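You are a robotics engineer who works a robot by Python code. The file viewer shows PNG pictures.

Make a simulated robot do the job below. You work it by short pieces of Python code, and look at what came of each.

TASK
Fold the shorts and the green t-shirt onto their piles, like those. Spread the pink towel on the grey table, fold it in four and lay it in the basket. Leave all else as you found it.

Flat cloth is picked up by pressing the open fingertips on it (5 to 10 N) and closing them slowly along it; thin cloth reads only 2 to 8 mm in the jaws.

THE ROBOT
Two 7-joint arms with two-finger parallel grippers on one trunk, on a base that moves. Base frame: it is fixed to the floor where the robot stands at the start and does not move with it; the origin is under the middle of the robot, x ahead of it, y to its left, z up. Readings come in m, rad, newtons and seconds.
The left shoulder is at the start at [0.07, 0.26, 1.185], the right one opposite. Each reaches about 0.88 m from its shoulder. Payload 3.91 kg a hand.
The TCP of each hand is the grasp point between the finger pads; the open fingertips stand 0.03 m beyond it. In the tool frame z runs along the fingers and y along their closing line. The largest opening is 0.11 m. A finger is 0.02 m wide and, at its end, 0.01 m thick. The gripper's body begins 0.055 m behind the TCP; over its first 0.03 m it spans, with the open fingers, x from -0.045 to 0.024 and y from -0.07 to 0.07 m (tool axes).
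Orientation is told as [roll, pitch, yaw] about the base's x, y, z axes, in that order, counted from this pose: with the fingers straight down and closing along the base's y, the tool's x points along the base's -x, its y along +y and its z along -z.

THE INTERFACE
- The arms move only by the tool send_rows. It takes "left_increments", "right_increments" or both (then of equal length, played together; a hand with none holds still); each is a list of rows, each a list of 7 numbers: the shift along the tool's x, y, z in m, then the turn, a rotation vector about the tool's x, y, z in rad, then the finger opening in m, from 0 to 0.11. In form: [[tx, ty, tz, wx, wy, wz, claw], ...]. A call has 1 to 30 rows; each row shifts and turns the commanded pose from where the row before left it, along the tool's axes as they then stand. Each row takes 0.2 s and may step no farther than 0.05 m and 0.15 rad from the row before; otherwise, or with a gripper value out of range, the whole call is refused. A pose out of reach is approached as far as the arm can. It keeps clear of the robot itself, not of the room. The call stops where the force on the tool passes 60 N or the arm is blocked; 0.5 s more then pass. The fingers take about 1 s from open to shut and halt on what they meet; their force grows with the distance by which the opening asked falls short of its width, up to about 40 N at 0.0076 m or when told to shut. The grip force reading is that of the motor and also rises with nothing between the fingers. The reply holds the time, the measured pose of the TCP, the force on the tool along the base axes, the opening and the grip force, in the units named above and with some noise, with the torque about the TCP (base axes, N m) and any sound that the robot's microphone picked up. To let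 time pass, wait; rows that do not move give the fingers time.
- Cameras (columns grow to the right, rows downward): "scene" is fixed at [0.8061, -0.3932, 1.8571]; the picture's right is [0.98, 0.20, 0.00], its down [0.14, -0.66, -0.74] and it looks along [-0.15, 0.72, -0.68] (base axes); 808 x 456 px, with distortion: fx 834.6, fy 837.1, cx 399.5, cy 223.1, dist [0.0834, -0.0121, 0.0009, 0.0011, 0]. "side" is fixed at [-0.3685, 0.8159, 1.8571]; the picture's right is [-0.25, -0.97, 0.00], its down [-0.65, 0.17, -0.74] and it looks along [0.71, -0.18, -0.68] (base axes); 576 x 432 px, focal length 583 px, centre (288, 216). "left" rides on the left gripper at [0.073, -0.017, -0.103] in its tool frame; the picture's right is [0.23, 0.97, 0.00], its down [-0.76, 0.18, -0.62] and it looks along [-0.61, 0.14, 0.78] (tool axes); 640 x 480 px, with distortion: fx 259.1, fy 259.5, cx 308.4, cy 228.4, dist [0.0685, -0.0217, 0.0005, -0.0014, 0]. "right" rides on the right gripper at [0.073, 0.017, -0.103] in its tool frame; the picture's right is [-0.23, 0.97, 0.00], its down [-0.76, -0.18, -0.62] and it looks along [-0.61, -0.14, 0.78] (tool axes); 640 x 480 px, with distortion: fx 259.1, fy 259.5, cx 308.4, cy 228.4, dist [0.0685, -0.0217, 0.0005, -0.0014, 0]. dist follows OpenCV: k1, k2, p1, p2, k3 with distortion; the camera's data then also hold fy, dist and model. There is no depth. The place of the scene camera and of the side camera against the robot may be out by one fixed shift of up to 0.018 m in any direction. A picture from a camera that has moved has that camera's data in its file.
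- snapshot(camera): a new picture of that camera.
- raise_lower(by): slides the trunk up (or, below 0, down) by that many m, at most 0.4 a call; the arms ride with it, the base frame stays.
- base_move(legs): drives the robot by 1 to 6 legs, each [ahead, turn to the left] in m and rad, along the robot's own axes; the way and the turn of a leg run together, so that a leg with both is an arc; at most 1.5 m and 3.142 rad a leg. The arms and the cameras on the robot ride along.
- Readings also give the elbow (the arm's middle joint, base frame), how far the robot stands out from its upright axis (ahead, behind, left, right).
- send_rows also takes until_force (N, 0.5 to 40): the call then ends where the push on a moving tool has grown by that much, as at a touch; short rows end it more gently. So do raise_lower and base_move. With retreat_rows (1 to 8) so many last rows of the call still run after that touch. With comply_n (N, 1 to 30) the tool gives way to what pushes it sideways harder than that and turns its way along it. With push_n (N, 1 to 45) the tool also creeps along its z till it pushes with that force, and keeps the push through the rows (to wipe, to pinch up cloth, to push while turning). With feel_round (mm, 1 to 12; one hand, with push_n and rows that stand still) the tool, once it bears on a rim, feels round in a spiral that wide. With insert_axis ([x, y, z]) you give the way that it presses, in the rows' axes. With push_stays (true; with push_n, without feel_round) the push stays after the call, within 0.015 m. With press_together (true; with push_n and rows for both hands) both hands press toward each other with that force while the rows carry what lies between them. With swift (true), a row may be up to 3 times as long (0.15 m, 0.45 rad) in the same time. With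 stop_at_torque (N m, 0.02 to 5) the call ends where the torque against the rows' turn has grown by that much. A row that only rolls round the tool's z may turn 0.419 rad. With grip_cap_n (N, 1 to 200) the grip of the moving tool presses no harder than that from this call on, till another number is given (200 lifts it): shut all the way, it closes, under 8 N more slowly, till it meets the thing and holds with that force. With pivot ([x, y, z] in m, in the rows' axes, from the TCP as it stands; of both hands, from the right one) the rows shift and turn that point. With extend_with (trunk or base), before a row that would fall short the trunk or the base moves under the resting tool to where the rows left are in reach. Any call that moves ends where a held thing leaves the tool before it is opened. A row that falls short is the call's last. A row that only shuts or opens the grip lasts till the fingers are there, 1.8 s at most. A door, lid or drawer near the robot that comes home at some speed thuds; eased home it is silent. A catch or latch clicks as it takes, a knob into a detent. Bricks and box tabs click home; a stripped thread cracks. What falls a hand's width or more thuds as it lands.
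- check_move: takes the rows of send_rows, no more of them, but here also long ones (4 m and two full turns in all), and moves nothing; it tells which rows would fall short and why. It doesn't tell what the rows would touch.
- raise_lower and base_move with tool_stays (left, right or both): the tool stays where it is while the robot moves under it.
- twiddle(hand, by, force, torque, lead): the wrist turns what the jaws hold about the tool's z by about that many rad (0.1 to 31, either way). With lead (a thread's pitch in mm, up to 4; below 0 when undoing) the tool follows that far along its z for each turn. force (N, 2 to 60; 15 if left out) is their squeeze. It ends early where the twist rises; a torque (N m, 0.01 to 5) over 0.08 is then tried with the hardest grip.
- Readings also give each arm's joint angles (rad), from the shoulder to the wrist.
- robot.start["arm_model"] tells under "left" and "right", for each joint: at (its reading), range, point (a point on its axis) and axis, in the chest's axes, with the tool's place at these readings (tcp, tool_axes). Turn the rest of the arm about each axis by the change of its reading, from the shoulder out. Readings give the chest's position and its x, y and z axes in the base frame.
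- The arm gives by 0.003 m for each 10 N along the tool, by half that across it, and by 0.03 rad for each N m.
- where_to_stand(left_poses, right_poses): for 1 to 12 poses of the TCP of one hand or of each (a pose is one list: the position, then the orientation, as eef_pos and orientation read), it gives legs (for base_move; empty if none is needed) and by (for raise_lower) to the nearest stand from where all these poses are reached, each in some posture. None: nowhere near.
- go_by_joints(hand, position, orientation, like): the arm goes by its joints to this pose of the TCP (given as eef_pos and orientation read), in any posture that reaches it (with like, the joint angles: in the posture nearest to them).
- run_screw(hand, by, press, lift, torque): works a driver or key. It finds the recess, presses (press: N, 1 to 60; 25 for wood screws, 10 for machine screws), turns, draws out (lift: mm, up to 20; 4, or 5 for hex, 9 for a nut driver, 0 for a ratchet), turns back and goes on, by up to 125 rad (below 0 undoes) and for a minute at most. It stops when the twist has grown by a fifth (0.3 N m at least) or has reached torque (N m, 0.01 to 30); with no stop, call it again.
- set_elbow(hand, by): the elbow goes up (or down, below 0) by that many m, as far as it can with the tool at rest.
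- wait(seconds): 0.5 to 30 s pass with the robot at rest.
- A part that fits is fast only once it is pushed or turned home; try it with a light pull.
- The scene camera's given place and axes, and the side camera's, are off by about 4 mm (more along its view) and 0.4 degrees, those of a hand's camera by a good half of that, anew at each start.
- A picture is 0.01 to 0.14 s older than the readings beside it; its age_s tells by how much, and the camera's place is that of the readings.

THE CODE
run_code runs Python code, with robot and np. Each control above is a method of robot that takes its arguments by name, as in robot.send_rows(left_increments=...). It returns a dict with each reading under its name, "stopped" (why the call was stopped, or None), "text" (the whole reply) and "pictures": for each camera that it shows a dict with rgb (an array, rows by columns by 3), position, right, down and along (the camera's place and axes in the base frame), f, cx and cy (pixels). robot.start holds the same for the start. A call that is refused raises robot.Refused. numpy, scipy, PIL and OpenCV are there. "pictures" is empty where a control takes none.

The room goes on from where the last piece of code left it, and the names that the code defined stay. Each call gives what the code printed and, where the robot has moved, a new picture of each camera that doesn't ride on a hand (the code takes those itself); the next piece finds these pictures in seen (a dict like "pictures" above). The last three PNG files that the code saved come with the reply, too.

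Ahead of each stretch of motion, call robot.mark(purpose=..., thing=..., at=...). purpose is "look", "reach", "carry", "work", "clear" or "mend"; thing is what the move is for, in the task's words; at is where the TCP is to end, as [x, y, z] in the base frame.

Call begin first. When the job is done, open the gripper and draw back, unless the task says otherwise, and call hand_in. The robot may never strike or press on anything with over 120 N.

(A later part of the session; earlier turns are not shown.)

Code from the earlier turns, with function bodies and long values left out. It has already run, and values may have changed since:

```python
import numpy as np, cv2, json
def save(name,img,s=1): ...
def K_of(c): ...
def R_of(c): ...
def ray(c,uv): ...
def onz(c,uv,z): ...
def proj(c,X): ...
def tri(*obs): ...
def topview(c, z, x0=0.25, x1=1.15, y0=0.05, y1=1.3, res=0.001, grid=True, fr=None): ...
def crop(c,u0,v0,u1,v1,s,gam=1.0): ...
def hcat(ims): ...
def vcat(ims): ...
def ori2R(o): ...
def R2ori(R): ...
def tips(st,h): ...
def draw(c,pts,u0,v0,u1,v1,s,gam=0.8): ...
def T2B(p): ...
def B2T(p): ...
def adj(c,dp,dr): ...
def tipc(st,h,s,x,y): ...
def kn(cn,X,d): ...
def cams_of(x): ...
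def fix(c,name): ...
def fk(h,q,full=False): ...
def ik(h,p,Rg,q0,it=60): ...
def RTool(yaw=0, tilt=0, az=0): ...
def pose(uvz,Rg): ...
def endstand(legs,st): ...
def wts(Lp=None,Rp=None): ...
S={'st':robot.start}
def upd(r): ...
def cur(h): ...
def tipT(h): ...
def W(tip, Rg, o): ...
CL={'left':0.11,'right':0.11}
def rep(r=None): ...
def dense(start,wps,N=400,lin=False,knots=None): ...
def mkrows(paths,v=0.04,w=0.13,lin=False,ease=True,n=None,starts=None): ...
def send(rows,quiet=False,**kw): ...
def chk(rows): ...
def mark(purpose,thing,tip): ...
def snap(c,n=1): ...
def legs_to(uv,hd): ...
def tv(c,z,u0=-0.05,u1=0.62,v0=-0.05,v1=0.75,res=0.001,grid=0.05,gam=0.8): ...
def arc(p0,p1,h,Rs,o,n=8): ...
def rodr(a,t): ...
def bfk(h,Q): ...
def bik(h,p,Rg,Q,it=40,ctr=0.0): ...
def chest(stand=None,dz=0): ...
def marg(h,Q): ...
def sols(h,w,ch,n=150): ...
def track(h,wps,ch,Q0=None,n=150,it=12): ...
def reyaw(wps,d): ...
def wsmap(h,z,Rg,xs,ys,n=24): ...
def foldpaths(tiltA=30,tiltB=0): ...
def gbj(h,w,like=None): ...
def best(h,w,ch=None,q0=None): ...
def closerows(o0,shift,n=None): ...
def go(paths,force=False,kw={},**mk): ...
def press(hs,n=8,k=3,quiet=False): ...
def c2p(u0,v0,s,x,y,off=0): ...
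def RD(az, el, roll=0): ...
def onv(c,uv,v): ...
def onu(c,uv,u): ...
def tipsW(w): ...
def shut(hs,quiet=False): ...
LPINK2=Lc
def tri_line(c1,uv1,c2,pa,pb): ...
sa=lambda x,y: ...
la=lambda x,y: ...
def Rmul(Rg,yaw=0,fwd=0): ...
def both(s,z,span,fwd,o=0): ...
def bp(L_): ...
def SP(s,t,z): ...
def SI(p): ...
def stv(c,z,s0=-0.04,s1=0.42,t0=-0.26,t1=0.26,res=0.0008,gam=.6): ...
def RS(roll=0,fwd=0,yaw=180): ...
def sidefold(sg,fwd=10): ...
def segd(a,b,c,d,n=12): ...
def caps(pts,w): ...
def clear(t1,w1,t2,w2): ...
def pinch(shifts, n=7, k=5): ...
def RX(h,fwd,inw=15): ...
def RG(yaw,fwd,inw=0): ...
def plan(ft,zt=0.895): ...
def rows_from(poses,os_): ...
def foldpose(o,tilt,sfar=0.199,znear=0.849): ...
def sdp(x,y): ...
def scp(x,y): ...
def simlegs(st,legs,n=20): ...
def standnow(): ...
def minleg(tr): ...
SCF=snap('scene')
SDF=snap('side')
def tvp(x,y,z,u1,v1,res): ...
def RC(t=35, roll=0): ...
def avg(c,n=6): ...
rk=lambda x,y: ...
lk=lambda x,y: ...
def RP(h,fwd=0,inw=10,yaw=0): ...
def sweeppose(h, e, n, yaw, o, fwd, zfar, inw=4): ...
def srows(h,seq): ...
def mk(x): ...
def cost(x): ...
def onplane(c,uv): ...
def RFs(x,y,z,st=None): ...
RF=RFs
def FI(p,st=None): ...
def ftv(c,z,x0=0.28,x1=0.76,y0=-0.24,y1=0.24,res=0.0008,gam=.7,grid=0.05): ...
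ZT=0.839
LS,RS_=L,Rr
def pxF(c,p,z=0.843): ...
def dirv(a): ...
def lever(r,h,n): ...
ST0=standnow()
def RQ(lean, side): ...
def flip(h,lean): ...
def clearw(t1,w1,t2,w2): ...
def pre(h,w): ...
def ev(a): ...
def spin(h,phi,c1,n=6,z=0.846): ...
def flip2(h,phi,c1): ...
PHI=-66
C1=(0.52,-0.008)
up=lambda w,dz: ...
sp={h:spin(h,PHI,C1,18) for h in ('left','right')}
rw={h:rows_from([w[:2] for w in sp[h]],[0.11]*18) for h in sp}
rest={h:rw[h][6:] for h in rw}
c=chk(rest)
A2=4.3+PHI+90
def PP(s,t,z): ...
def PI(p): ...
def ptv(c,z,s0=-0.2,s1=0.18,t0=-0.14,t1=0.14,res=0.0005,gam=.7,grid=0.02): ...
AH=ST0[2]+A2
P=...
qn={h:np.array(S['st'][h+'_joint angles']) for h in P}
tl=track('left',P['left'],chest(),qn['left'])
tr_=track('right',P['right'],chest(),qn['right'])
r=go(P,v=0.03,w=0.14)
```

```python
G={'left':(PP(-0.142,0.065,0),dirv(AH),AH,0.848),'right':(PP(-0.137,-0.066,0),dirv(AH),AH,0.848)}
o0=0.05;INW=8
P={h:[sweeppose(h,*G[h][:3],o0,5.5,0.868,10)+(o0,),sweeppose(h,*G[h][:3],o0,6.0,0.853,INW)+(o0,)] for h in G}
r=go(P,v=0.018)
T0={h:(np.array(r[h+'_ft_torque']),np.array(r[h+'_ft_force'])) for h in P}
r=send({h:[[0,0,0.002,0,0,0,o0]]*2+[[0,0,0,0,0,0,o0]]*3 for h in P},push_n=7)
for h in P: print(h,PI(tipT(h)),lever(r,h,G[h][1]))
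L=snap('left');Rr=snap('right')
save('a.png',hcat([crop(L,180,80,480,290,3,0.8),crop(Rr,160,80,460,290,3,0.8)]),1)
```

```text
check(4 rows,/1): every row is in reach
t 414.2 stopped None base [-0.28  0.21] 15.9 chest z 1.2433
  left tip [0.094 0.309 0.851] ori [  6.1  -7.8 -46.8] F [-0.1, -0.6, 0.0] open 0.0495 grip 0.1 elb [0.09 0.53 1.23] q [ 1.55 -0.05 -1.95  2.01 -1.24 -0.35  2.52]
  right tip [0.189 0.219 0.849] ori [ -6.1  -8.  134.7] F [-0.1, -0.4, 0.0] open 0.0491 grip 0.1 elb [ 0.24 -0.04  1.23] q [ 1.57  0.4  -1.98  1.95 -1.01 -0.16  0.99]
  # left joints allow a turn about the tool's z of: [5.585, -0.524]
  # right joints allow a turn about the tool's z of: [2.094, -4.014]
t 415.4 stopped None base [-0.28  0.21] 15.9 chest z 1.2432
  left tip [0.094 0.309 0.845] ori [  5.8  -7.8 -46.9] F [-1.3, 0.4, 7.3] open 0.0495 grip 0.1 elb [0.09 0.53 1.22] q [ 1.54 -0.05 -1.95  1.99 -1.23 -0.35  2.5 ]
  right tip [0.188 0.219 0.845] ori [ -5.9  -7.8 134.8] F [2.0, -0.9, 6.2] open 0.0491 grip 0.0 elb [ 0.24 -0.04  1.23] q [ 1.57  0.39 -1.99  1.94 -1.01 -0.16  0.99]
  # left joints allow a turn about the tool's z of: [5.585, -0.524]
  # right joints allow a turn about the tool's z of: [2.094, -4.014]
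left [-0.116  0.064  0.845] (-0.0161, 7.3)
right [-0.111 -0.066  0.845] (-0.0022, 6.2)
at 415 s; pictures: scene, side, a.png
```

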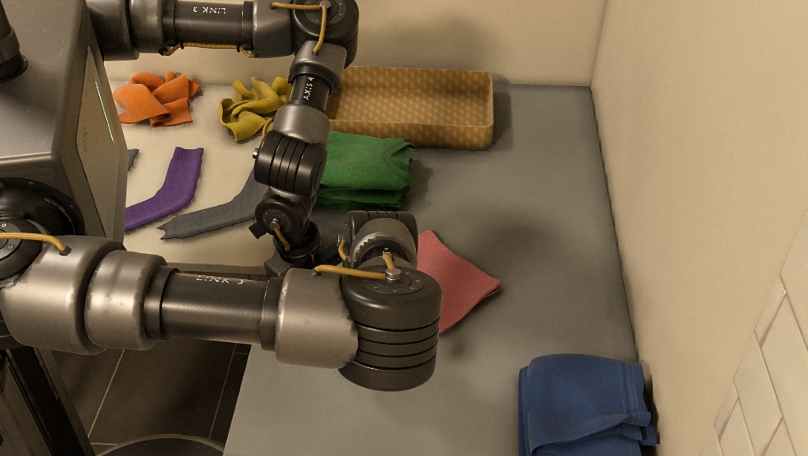

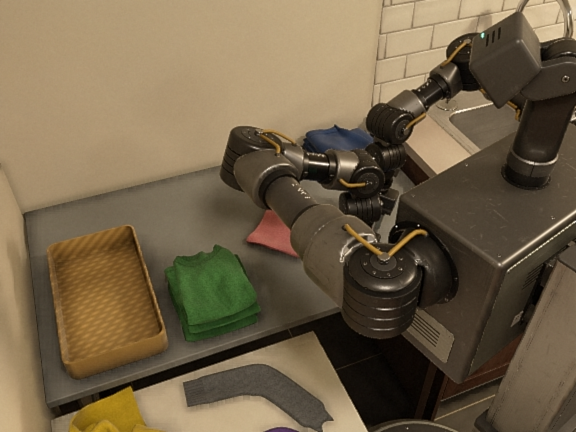

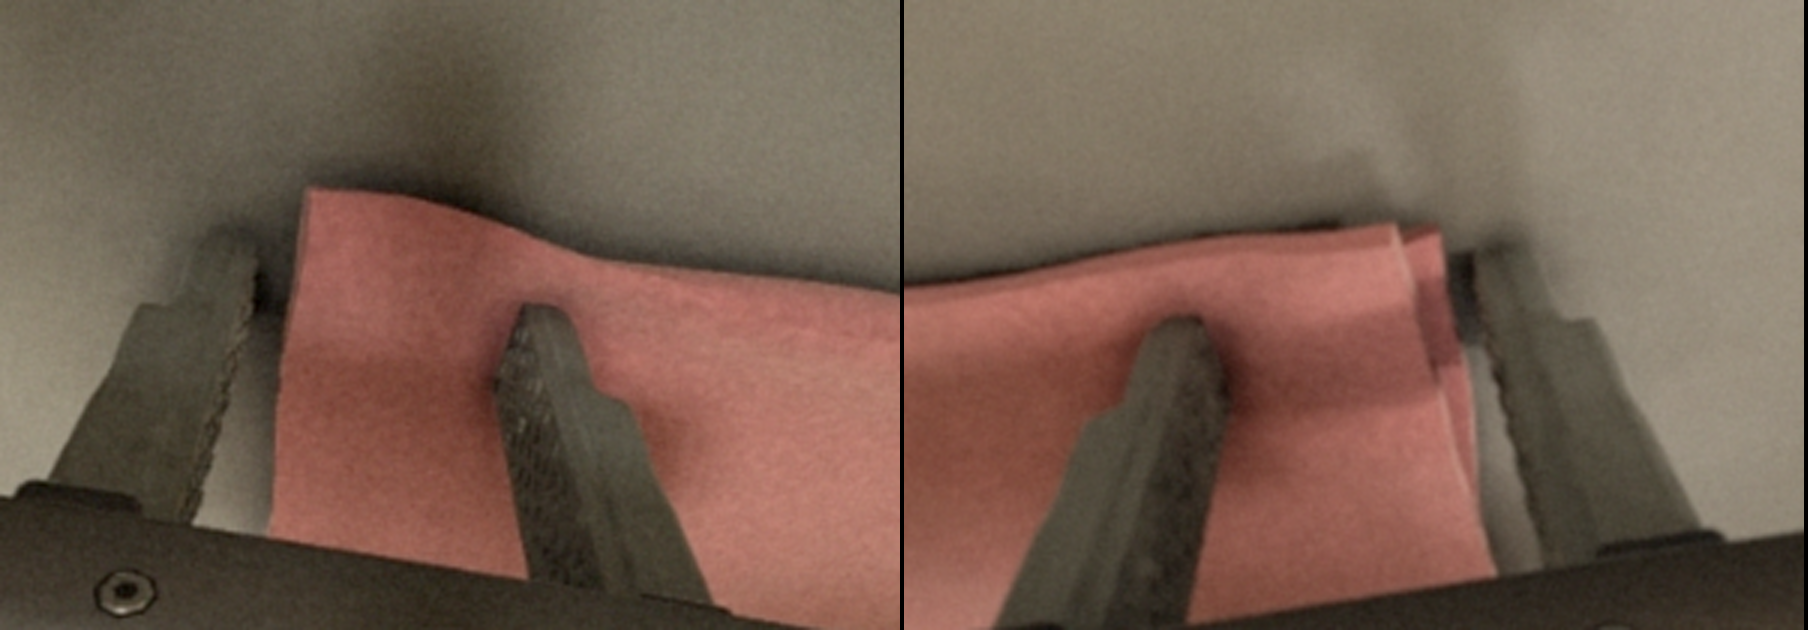

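```python
def srows(h,seq,inw=4):
    e,n,yaw,zf=G[h];ps=[sweeppose(h,e,n,yaw,o,f,zf,inw) for o,f in seq];return rows_from(ps,[x[0] for x in seq[1:]])
seq=[(o0,5.9),(o0,5.2),(0.043,5.7),(0.036,6.6),(0.029,7.8),(0.022,9.5),(0.016,11.5),(0.010,13)]
rows={h:srows(h,seq,INW) for h in G}
for h in rows: rows[h][-1][6]=0.004;rows[h]+=[[0,0,0,0,0,0,0.0]]*3
c=chk(rows)
if 'every row' in c['text']: r=send(rows,push_n=7)
L=snap('left');Rr=snap('right');sc=snap('scene',2)
save('a.png',hcat([crop(L,180,80,480,290,3,0.8),crop(Rr,160,80,460,290,3,0.8)]),1)
save('b.png',hcat([ptv(sc,0.848),ptv(L,0.848),ptv(Rr,0.848)]),1)
for h in G: print(PI(tipT(h)))
```

```text
check(10 rows,/1): every row is in reach
t 418.0 stopped None base [-0.28  0.21] 15.9 chest z 1.2432
  left tip [0.081 0.296 0.845] ori [ 13.6  -7.6 -47.9] F [1.2, 0.8, 6.6] open 0.0074 grip 34.0 elb [0.1  0.47 1.22] q [ 1.55 -0.21 -2.    2.02 -1.36 -0.42  2.73]
  right tip [0.174 0.208 0.846] ori [-13.8  -7.7 135.8] F [0.6, 1.9, 8.7] open 0.0094 grip 37.1 elb [ 0.23 -0.07  1.22] q [ 1.54  0.48 -1.99  2.11 -0.96 -0.38  1.  ]
  # left joints allow a turn about the tool's z of: [5.76, -0.175]
  # right joints allow a turn about the tool's z of: [1.92, -4.014]
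[-0.135  0.064  0.845]
[-0.13  -0.064  0.846]
at 418 s; pictures: scene, side, a.png, b.png
```

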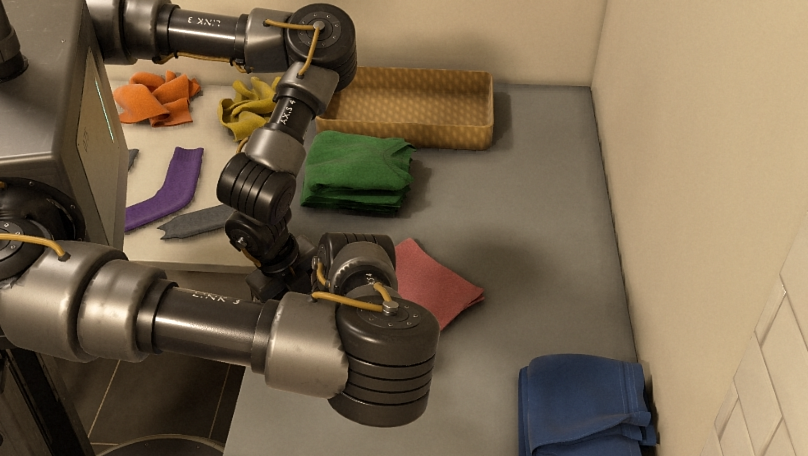

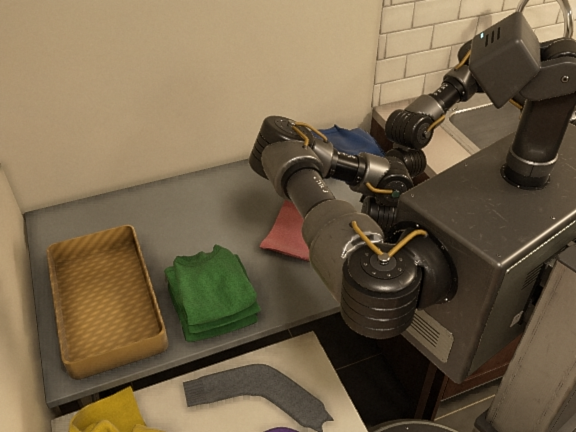

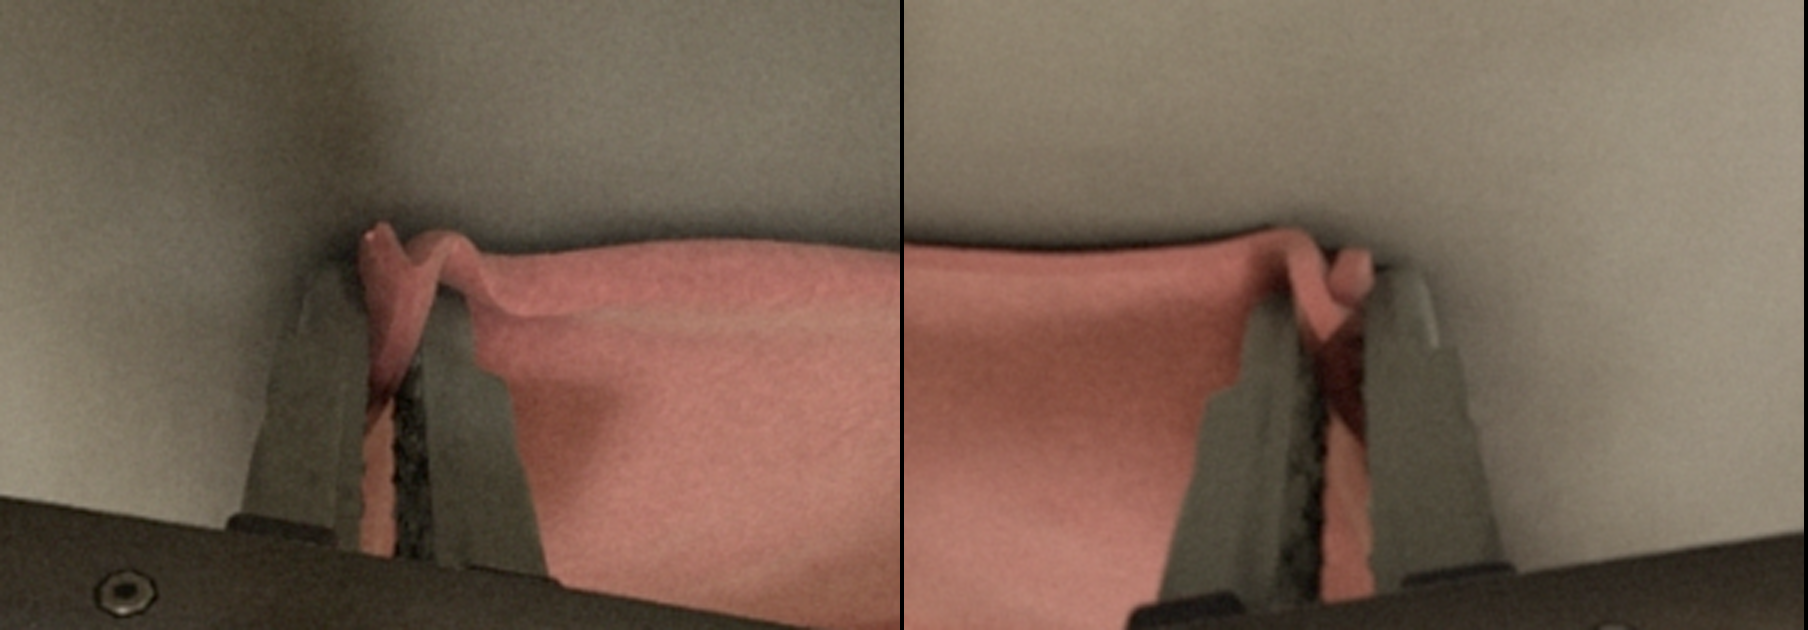

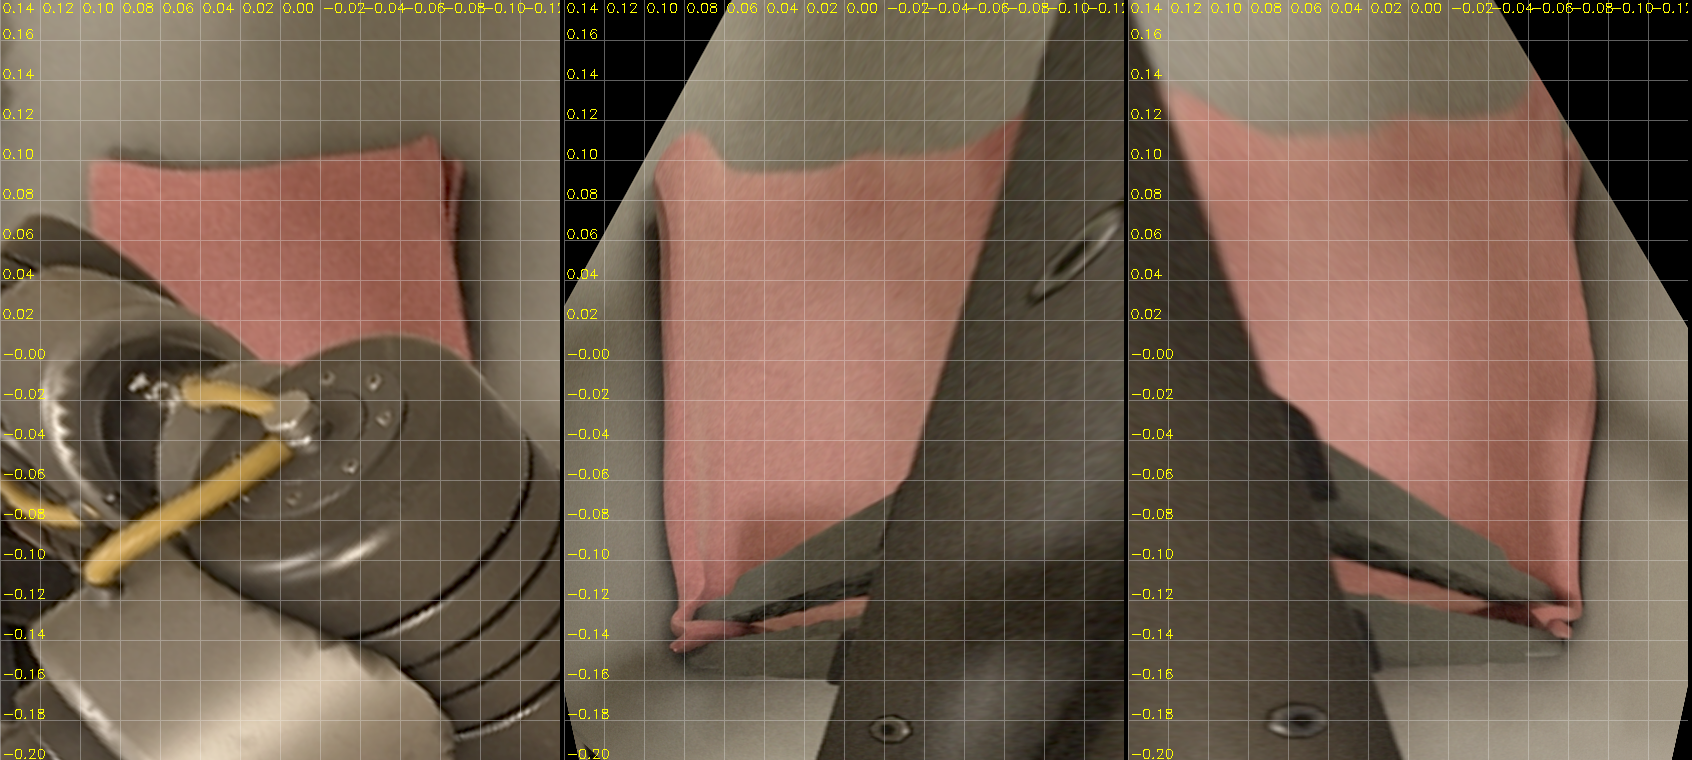

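```python
mark('work','pink towel',PP(0.053,0,0.875))
prof=[(-0.128,0.028,11,8),(-0.105,0.06,6,10),(-0.065,0.083,0,12),(-0.02,0.085,-6,14),(0.02,0.068,-10,15),(0.042,0.048,-11,16)]
TT={'left':(0.064,-0.002),'right':(-0.064,0.003)}
P={h:[W(PP(s+TT[h][1],TT[h][0],ZT+z),RP(h,f,i,AH),0) for s,z,f,i in prof] for h in TT}
r=go(P,v=0.02)
L=snap('left',2);Rr=snap('right',2);sc=snap('scene',2);sd=snap('side',2)
save('a.png',hcat([ptv(sc,0.85,-0.1,0.14),ptv(L,0.85,-0.1,0.14),ptv(Rr,0.85,-0.1,0.14)]),1)
save('b.png',hcat([L['rgb'],Rr['rgb']]),1.4)
```

```text
check(14 rows,/1): every row is in reach
t 421.3 stopped None base [-0.28  0.21] 15.9 chest z 1.2442
  left tip [0.206 0.417 0.883] ori [-11.5 -15.7 -43. ] F [2.2, -2.3, -0.2] open 0.0066 grip 32.0 elb [0.04 0.68 1.24] q [ 1.58  0.37 -1.9   1.66 -0.93  0.11  1.82]
  right tip [0.299 0.328 0.881] ori [ 11.7 -15.6 131.1] F [-1.7, 1.4, 0.4] open 0.0082 grip 32.1 elb [0.19 0.16 1.23] q [ 1.59 -0.18 -2.32  0.67 -1.12  0.92  0.49]
  # left joints allow a turn about the tool's z of: [5.061, -1.222]
  # right joints allow a turn about the tool's z of: [2.793, -3.84]
at 421 s; pictures: scene, side, a.png, b.png
```

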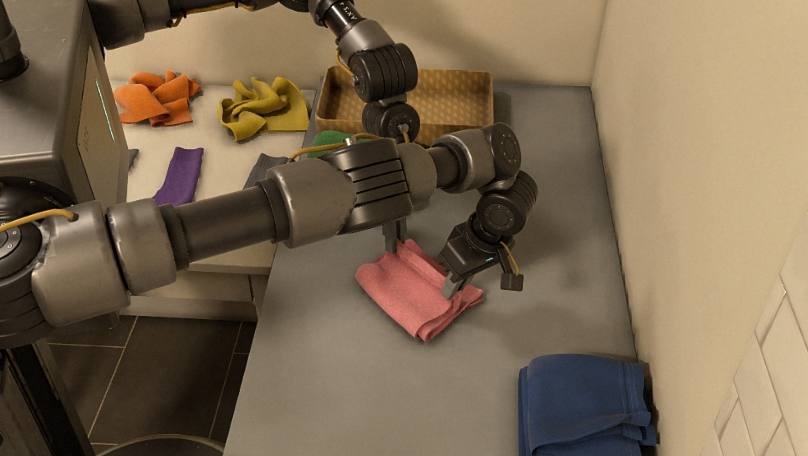

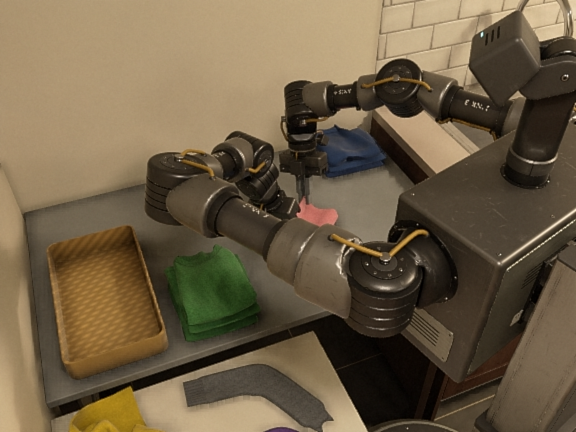

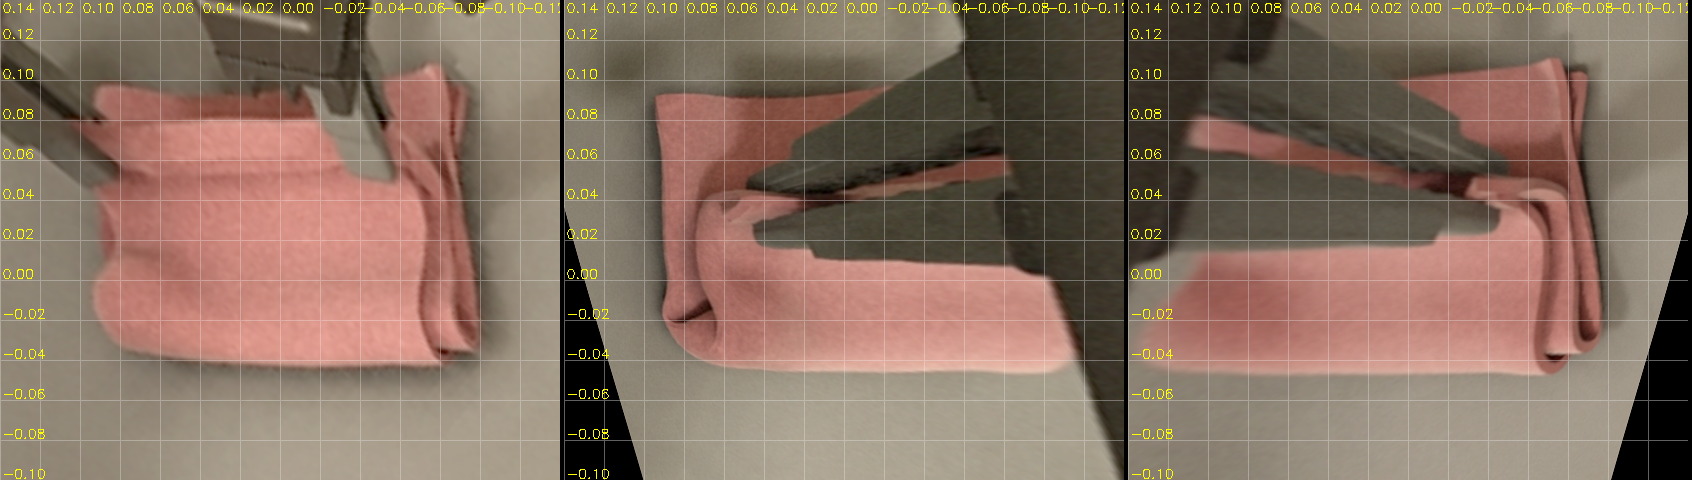

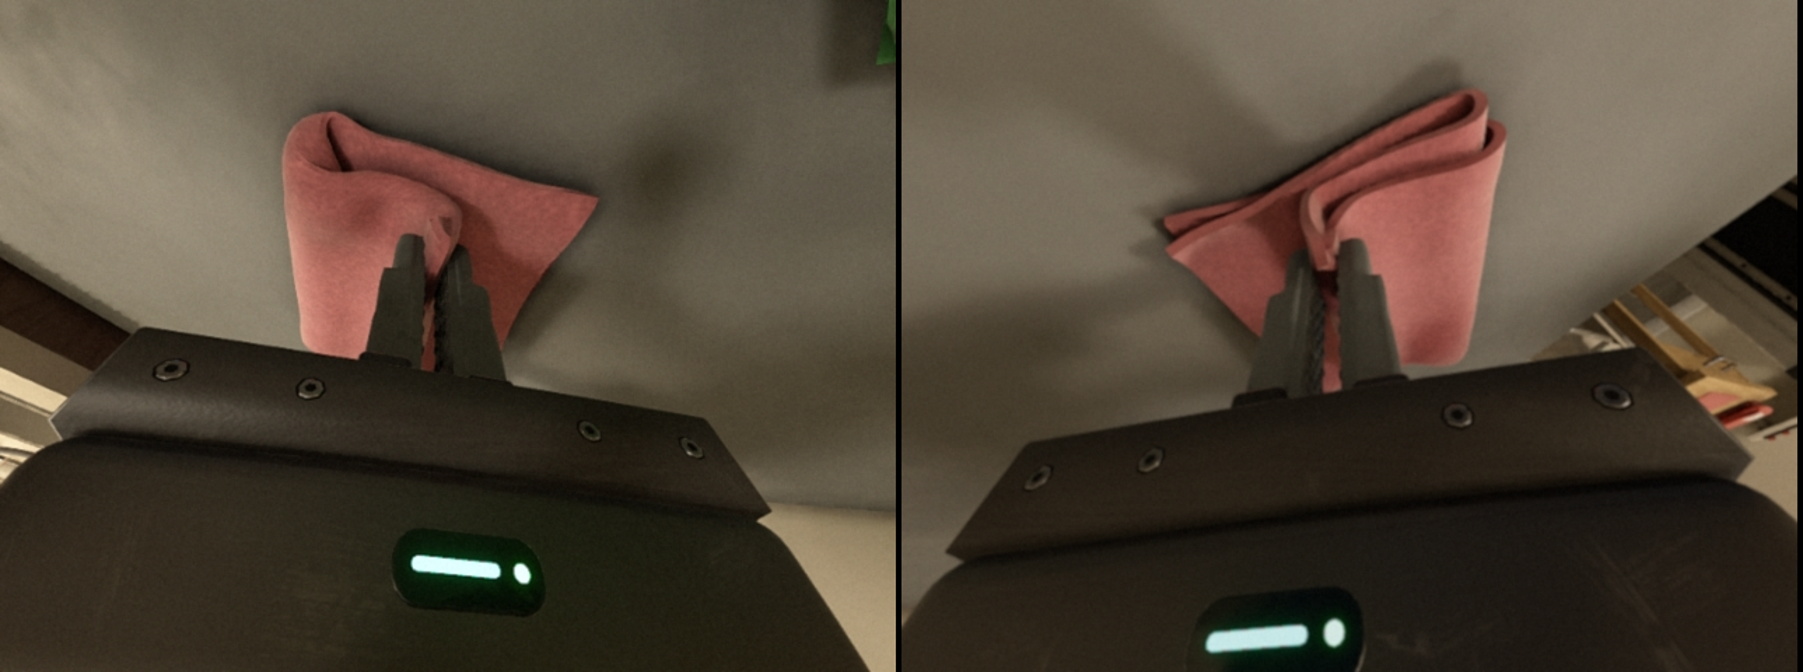

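```python
E={'left':(0.044,0.066),'right':(0.054,-0.060)}
r=go({h:[W(PP(E[h][0],E[h][1],ZT+0.036),RP(h,-11,16,AH),0)] for h in E},v=0.008)
mark('clear','pink towel',PP(0.06,0.0,0.96))
CL['left']=0.006;CL['right']=0.007
P={h:[W(PP(E[h][0]+0.006,E[h][1],0.876),RP(h,-8,16,AH),0.02),W(PP(E[h][0]+0.02,E[h][1],0.879),RP(h,-3,16,AH),0.048),W(PP(E[h][0]+0.026,E[h][1],0.905),RP(h,0,16,AH),0.052),W(PP(E[h][0]+0.0,E[h][1]*1.25,0.96),RP(h,2,16,AH),0.052)] for h in E}
r=go(P,v=0.018)
L=snap('left',2);Rr=snap('right',2);sc=snap('scene',2);sd=snap('side',2)
save('a.png',hcat([ptv(sc,0.852,-0.1,0.14),ptv(L,0.852,-0.1,0.14),ptv(Rr,0.852,-0.1,0.14)]),1)
save('b.png',hcat([L['rgb'],Rr['rgb']]),1.4)
```

```text
check(2 rows,/1): every row is in reach
t 422.2 stopped None base [-0.28  0.21] 15.9 chest z 1.2441
  left tip [0.208 0.423 0.875] ori [-11.7 -15.4 -42.4] F [0.3, -1.0, 0.1] open 0.0066 grip 31.8 elb [0.04 0.68 1.23] q [ 1.57  0.37 -1.91  1.63 -0.93  0.12  1.8 ]
  right tip [0.303 0.339 0.875] ori [ 11.5 -15.6 130.9] F [0.2, -0.1, -0.2] open 0.0082 grip 31.8 elb [0.18 0.18 1.22] q [ 1.57 -0.24 -2.41  0.58 -1.06  1.    0.51]
  # left joints allow a turn about the tool's z of: [5.061, -1.222]
  # right joints allow a turn about the tool's z of: [2.618, -3.84]
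check(8 rows,/1): every row is in reach
t 424.5 stopped None base [-0.28  0.21] 15.9 chest z 1.2438
  left tip [0.196 0.435 0.96 ] ori [  1.9 -16.4 -46.1] F [-0.1, -0.6, -0.1] open 0.053 grip 0.2 elb [0.03 0.69 1.3 ] q [ 1.76  0.4  -1.87  1.93 -1.06 -0.06  2.01]
  right tip [0.314 0.328 0.96 ] ori [ -1.9 -16.4 134.7] F [0.3, -0.3, 0.1] open 0.0503 grip 0.0 elb [0.22 0.06 1.29] q [ 1.72  0.11 -1.92  1.13 -1.14  0.5   0.59]
  # left joints allow a turn about the tool's z of: [5.061, -1.047]
  # right joints allow a turn about the tool's z of: [2.618, -4.014]
at 425 s; pictures: scene, side, a.png, b.png
```

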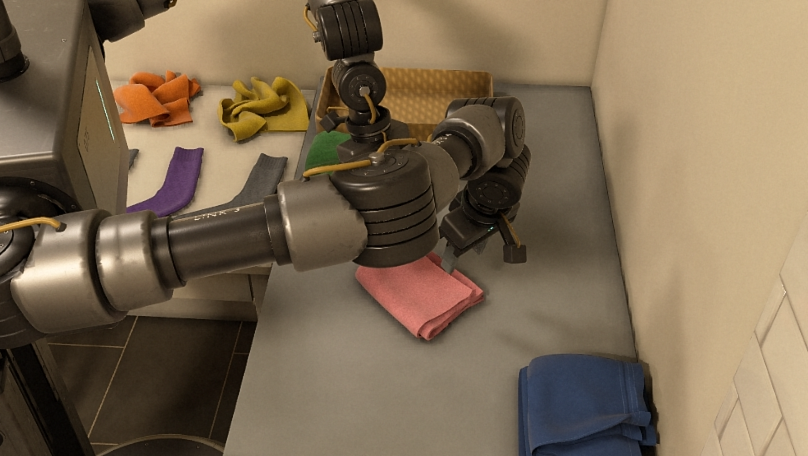

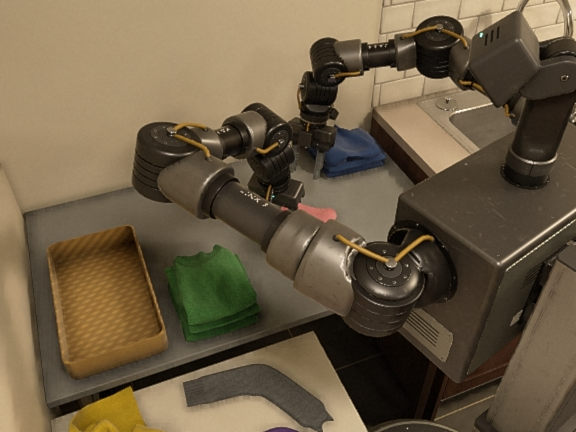

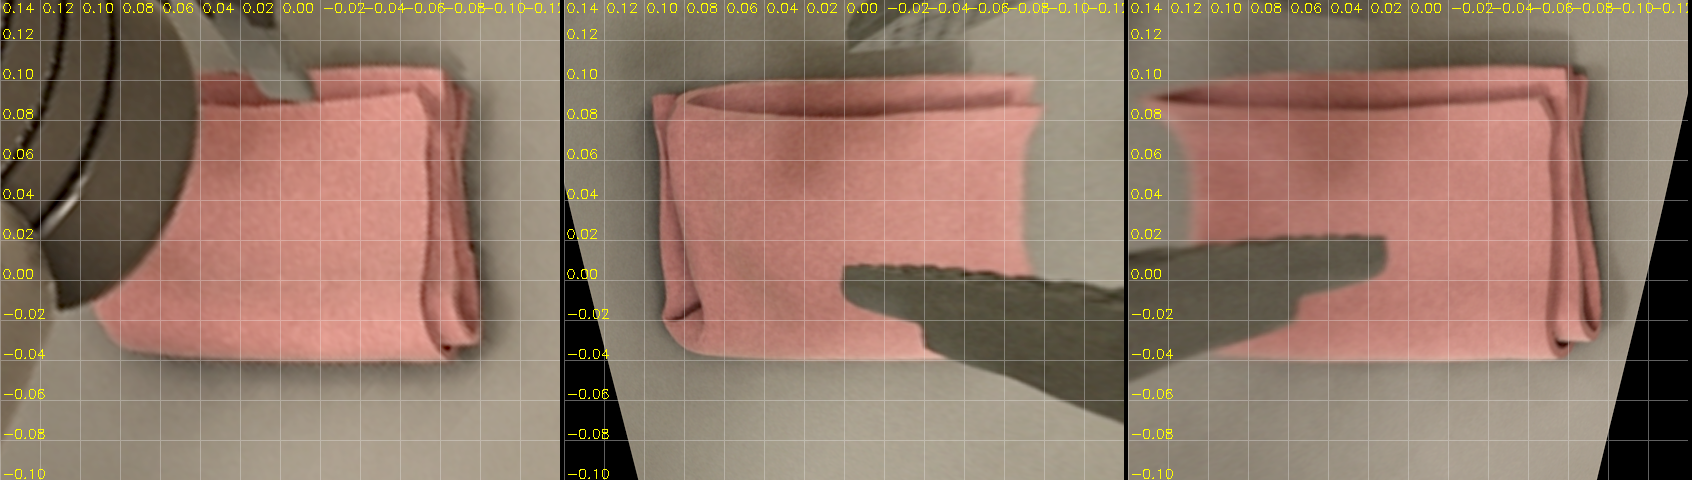

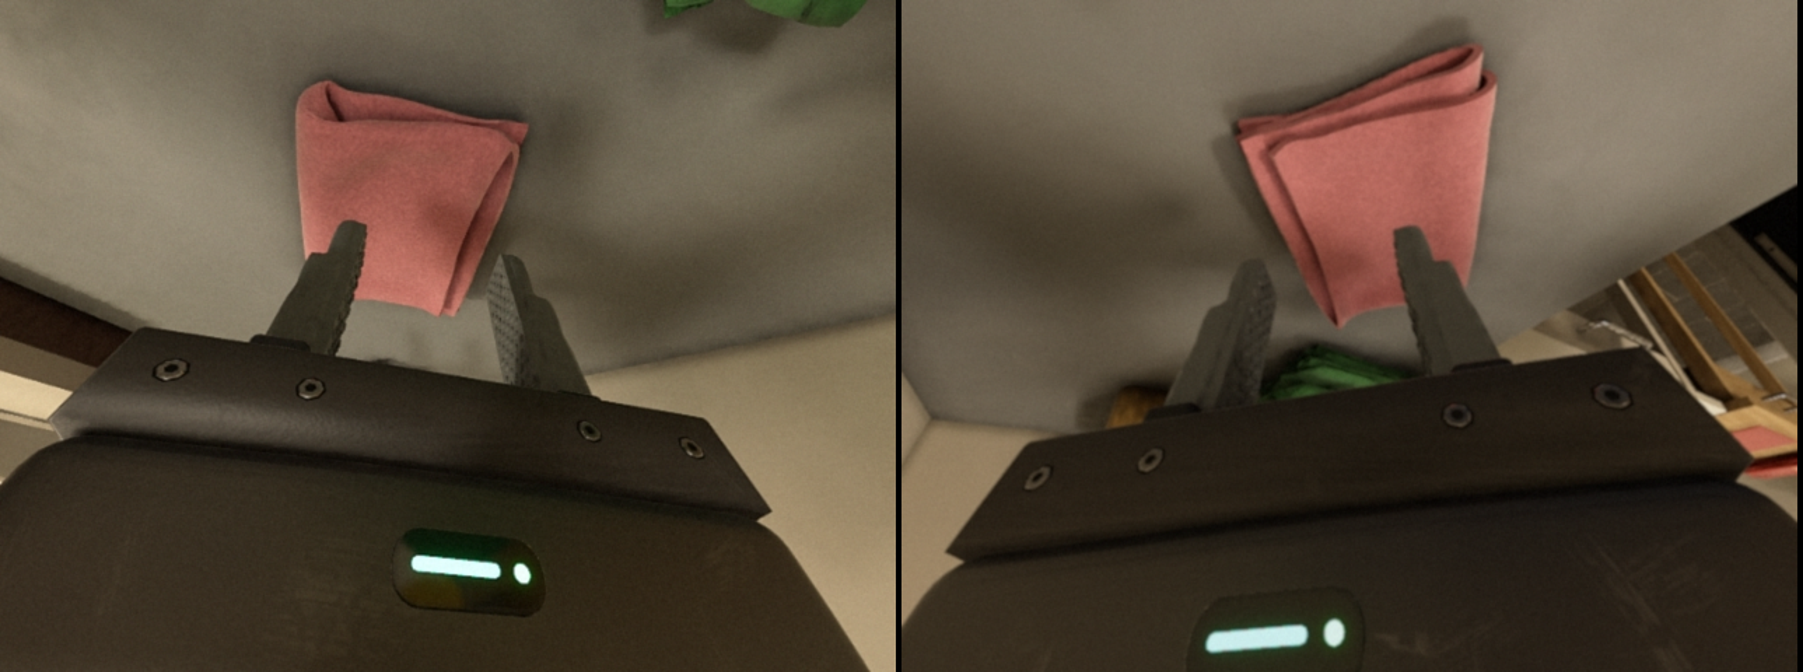

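```python
save('a.png',hcat([crop(SCF,300,50,510,165,5,0.7),crop(SDF,35,215,180,390,4.5,0.7)]),1)
save('b.png',hcat([tv(SCF,0.905,-0.02,0.42,0.72,1.02,0.0006,0.02),tv(SDF,0.905,-0.02,0.42,0.72,1.02,0.0006,0.02),tv(SDF,0.845,-0.02,0.42,0.72,1.02,0.0006,0.02)]),1)
```

```text
at 425 s; pictures: a.png, b.png
```

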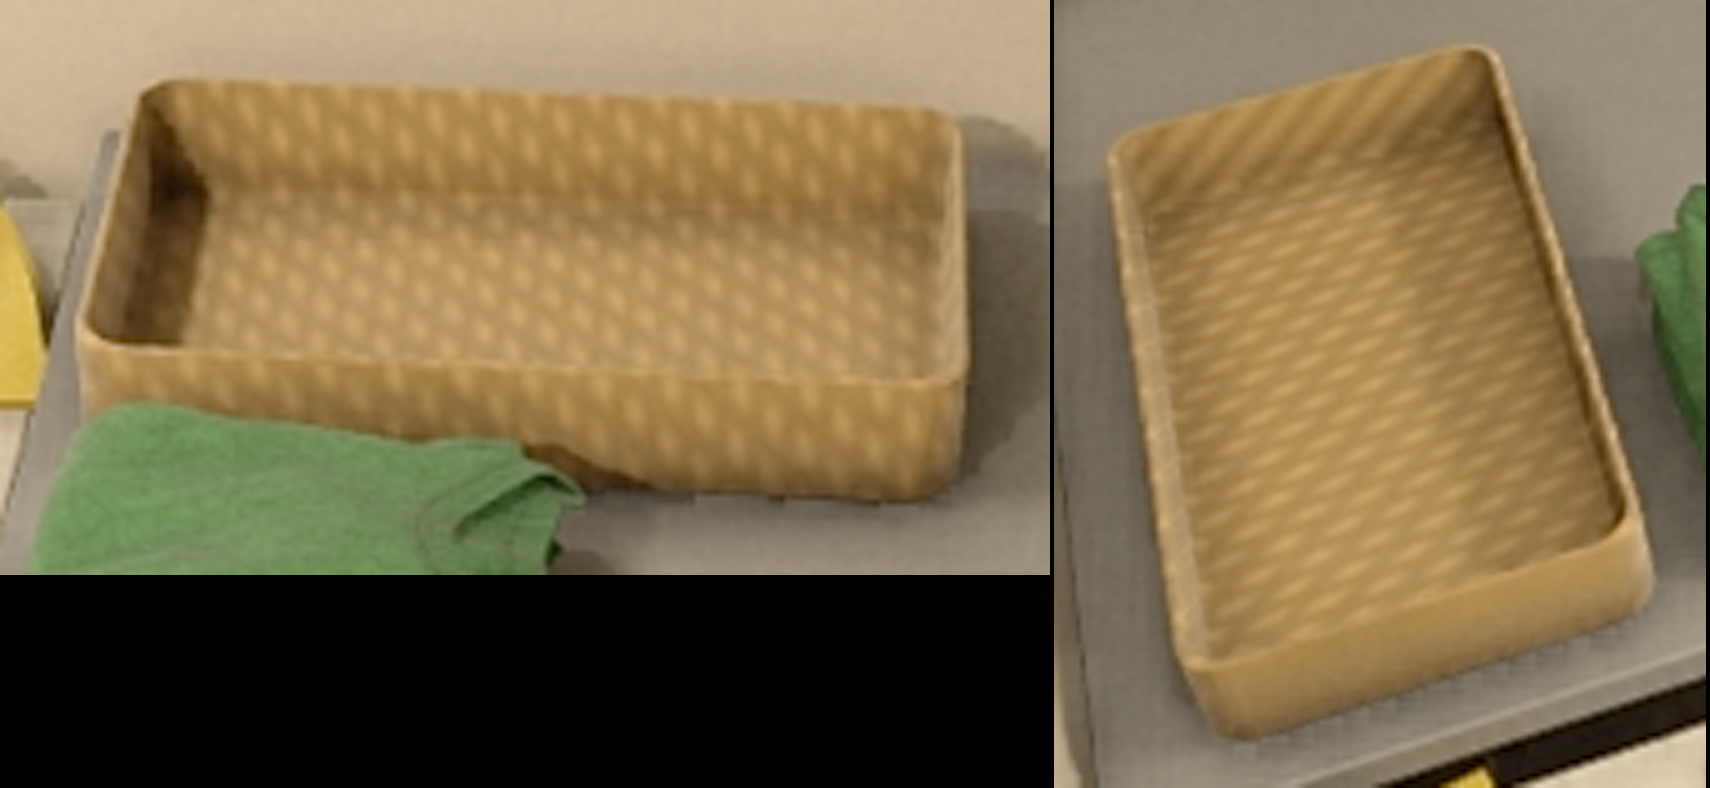

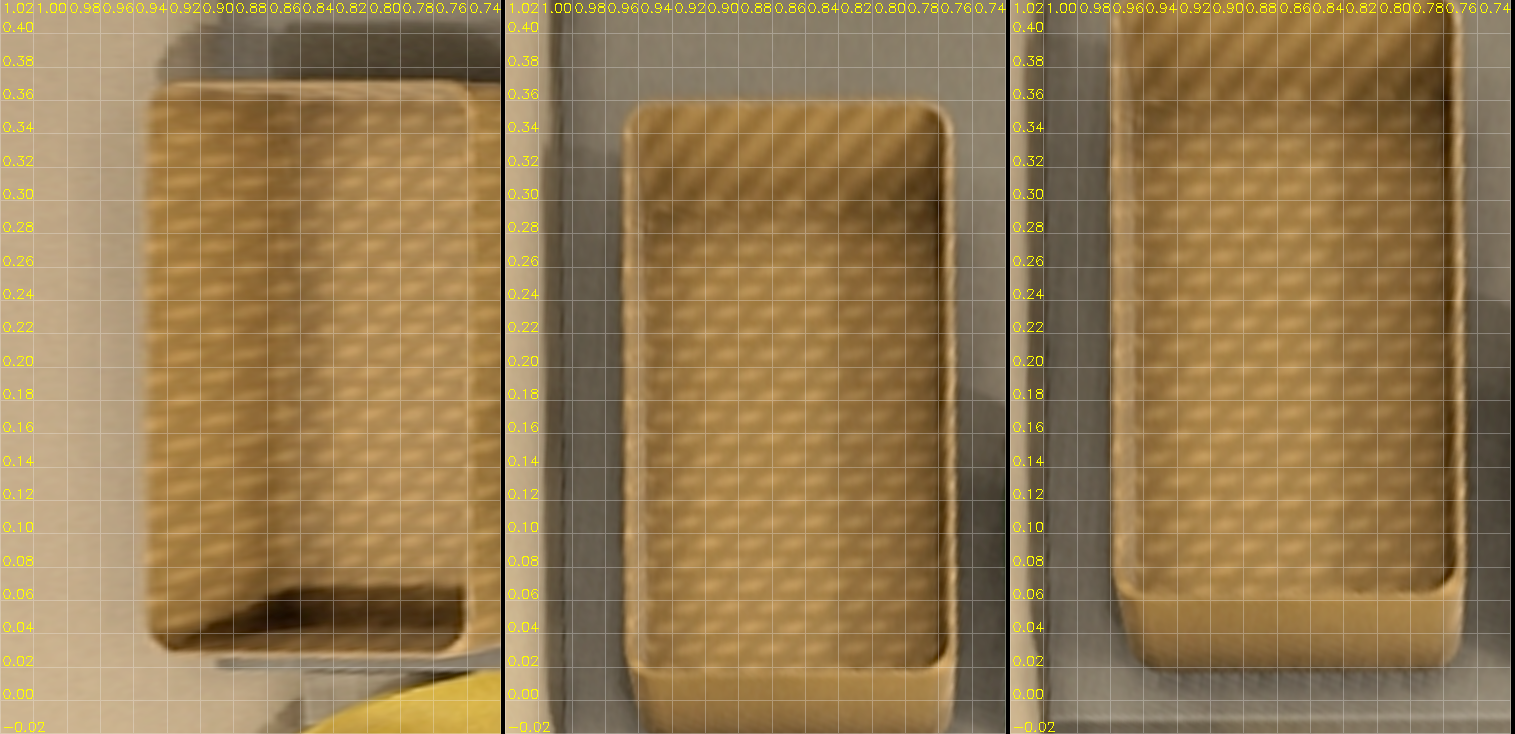

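```python
save('a.png',hcat([crop(SCF,505,340,675,456,6,0.6),crop(SDF,295,115,395,185,9,0.6)]),1)
save('b.png',hcat([crop(LS,250,230,380,270,6,0.5),crop(LPINK2,50,155,220,250,6,0.55)]),1)
save('c.png',hcat([tv(SCF,0.885,0.38,0.62,-0.02,0.26,0.0005,0.02,0.55),tv(SDF,0.885,0.38,0.62,-0.02,0.26,0.0005,0.02,0.55)]),1)
```

```text
at 425 s; pictures: a.png, b.png, c.png
```

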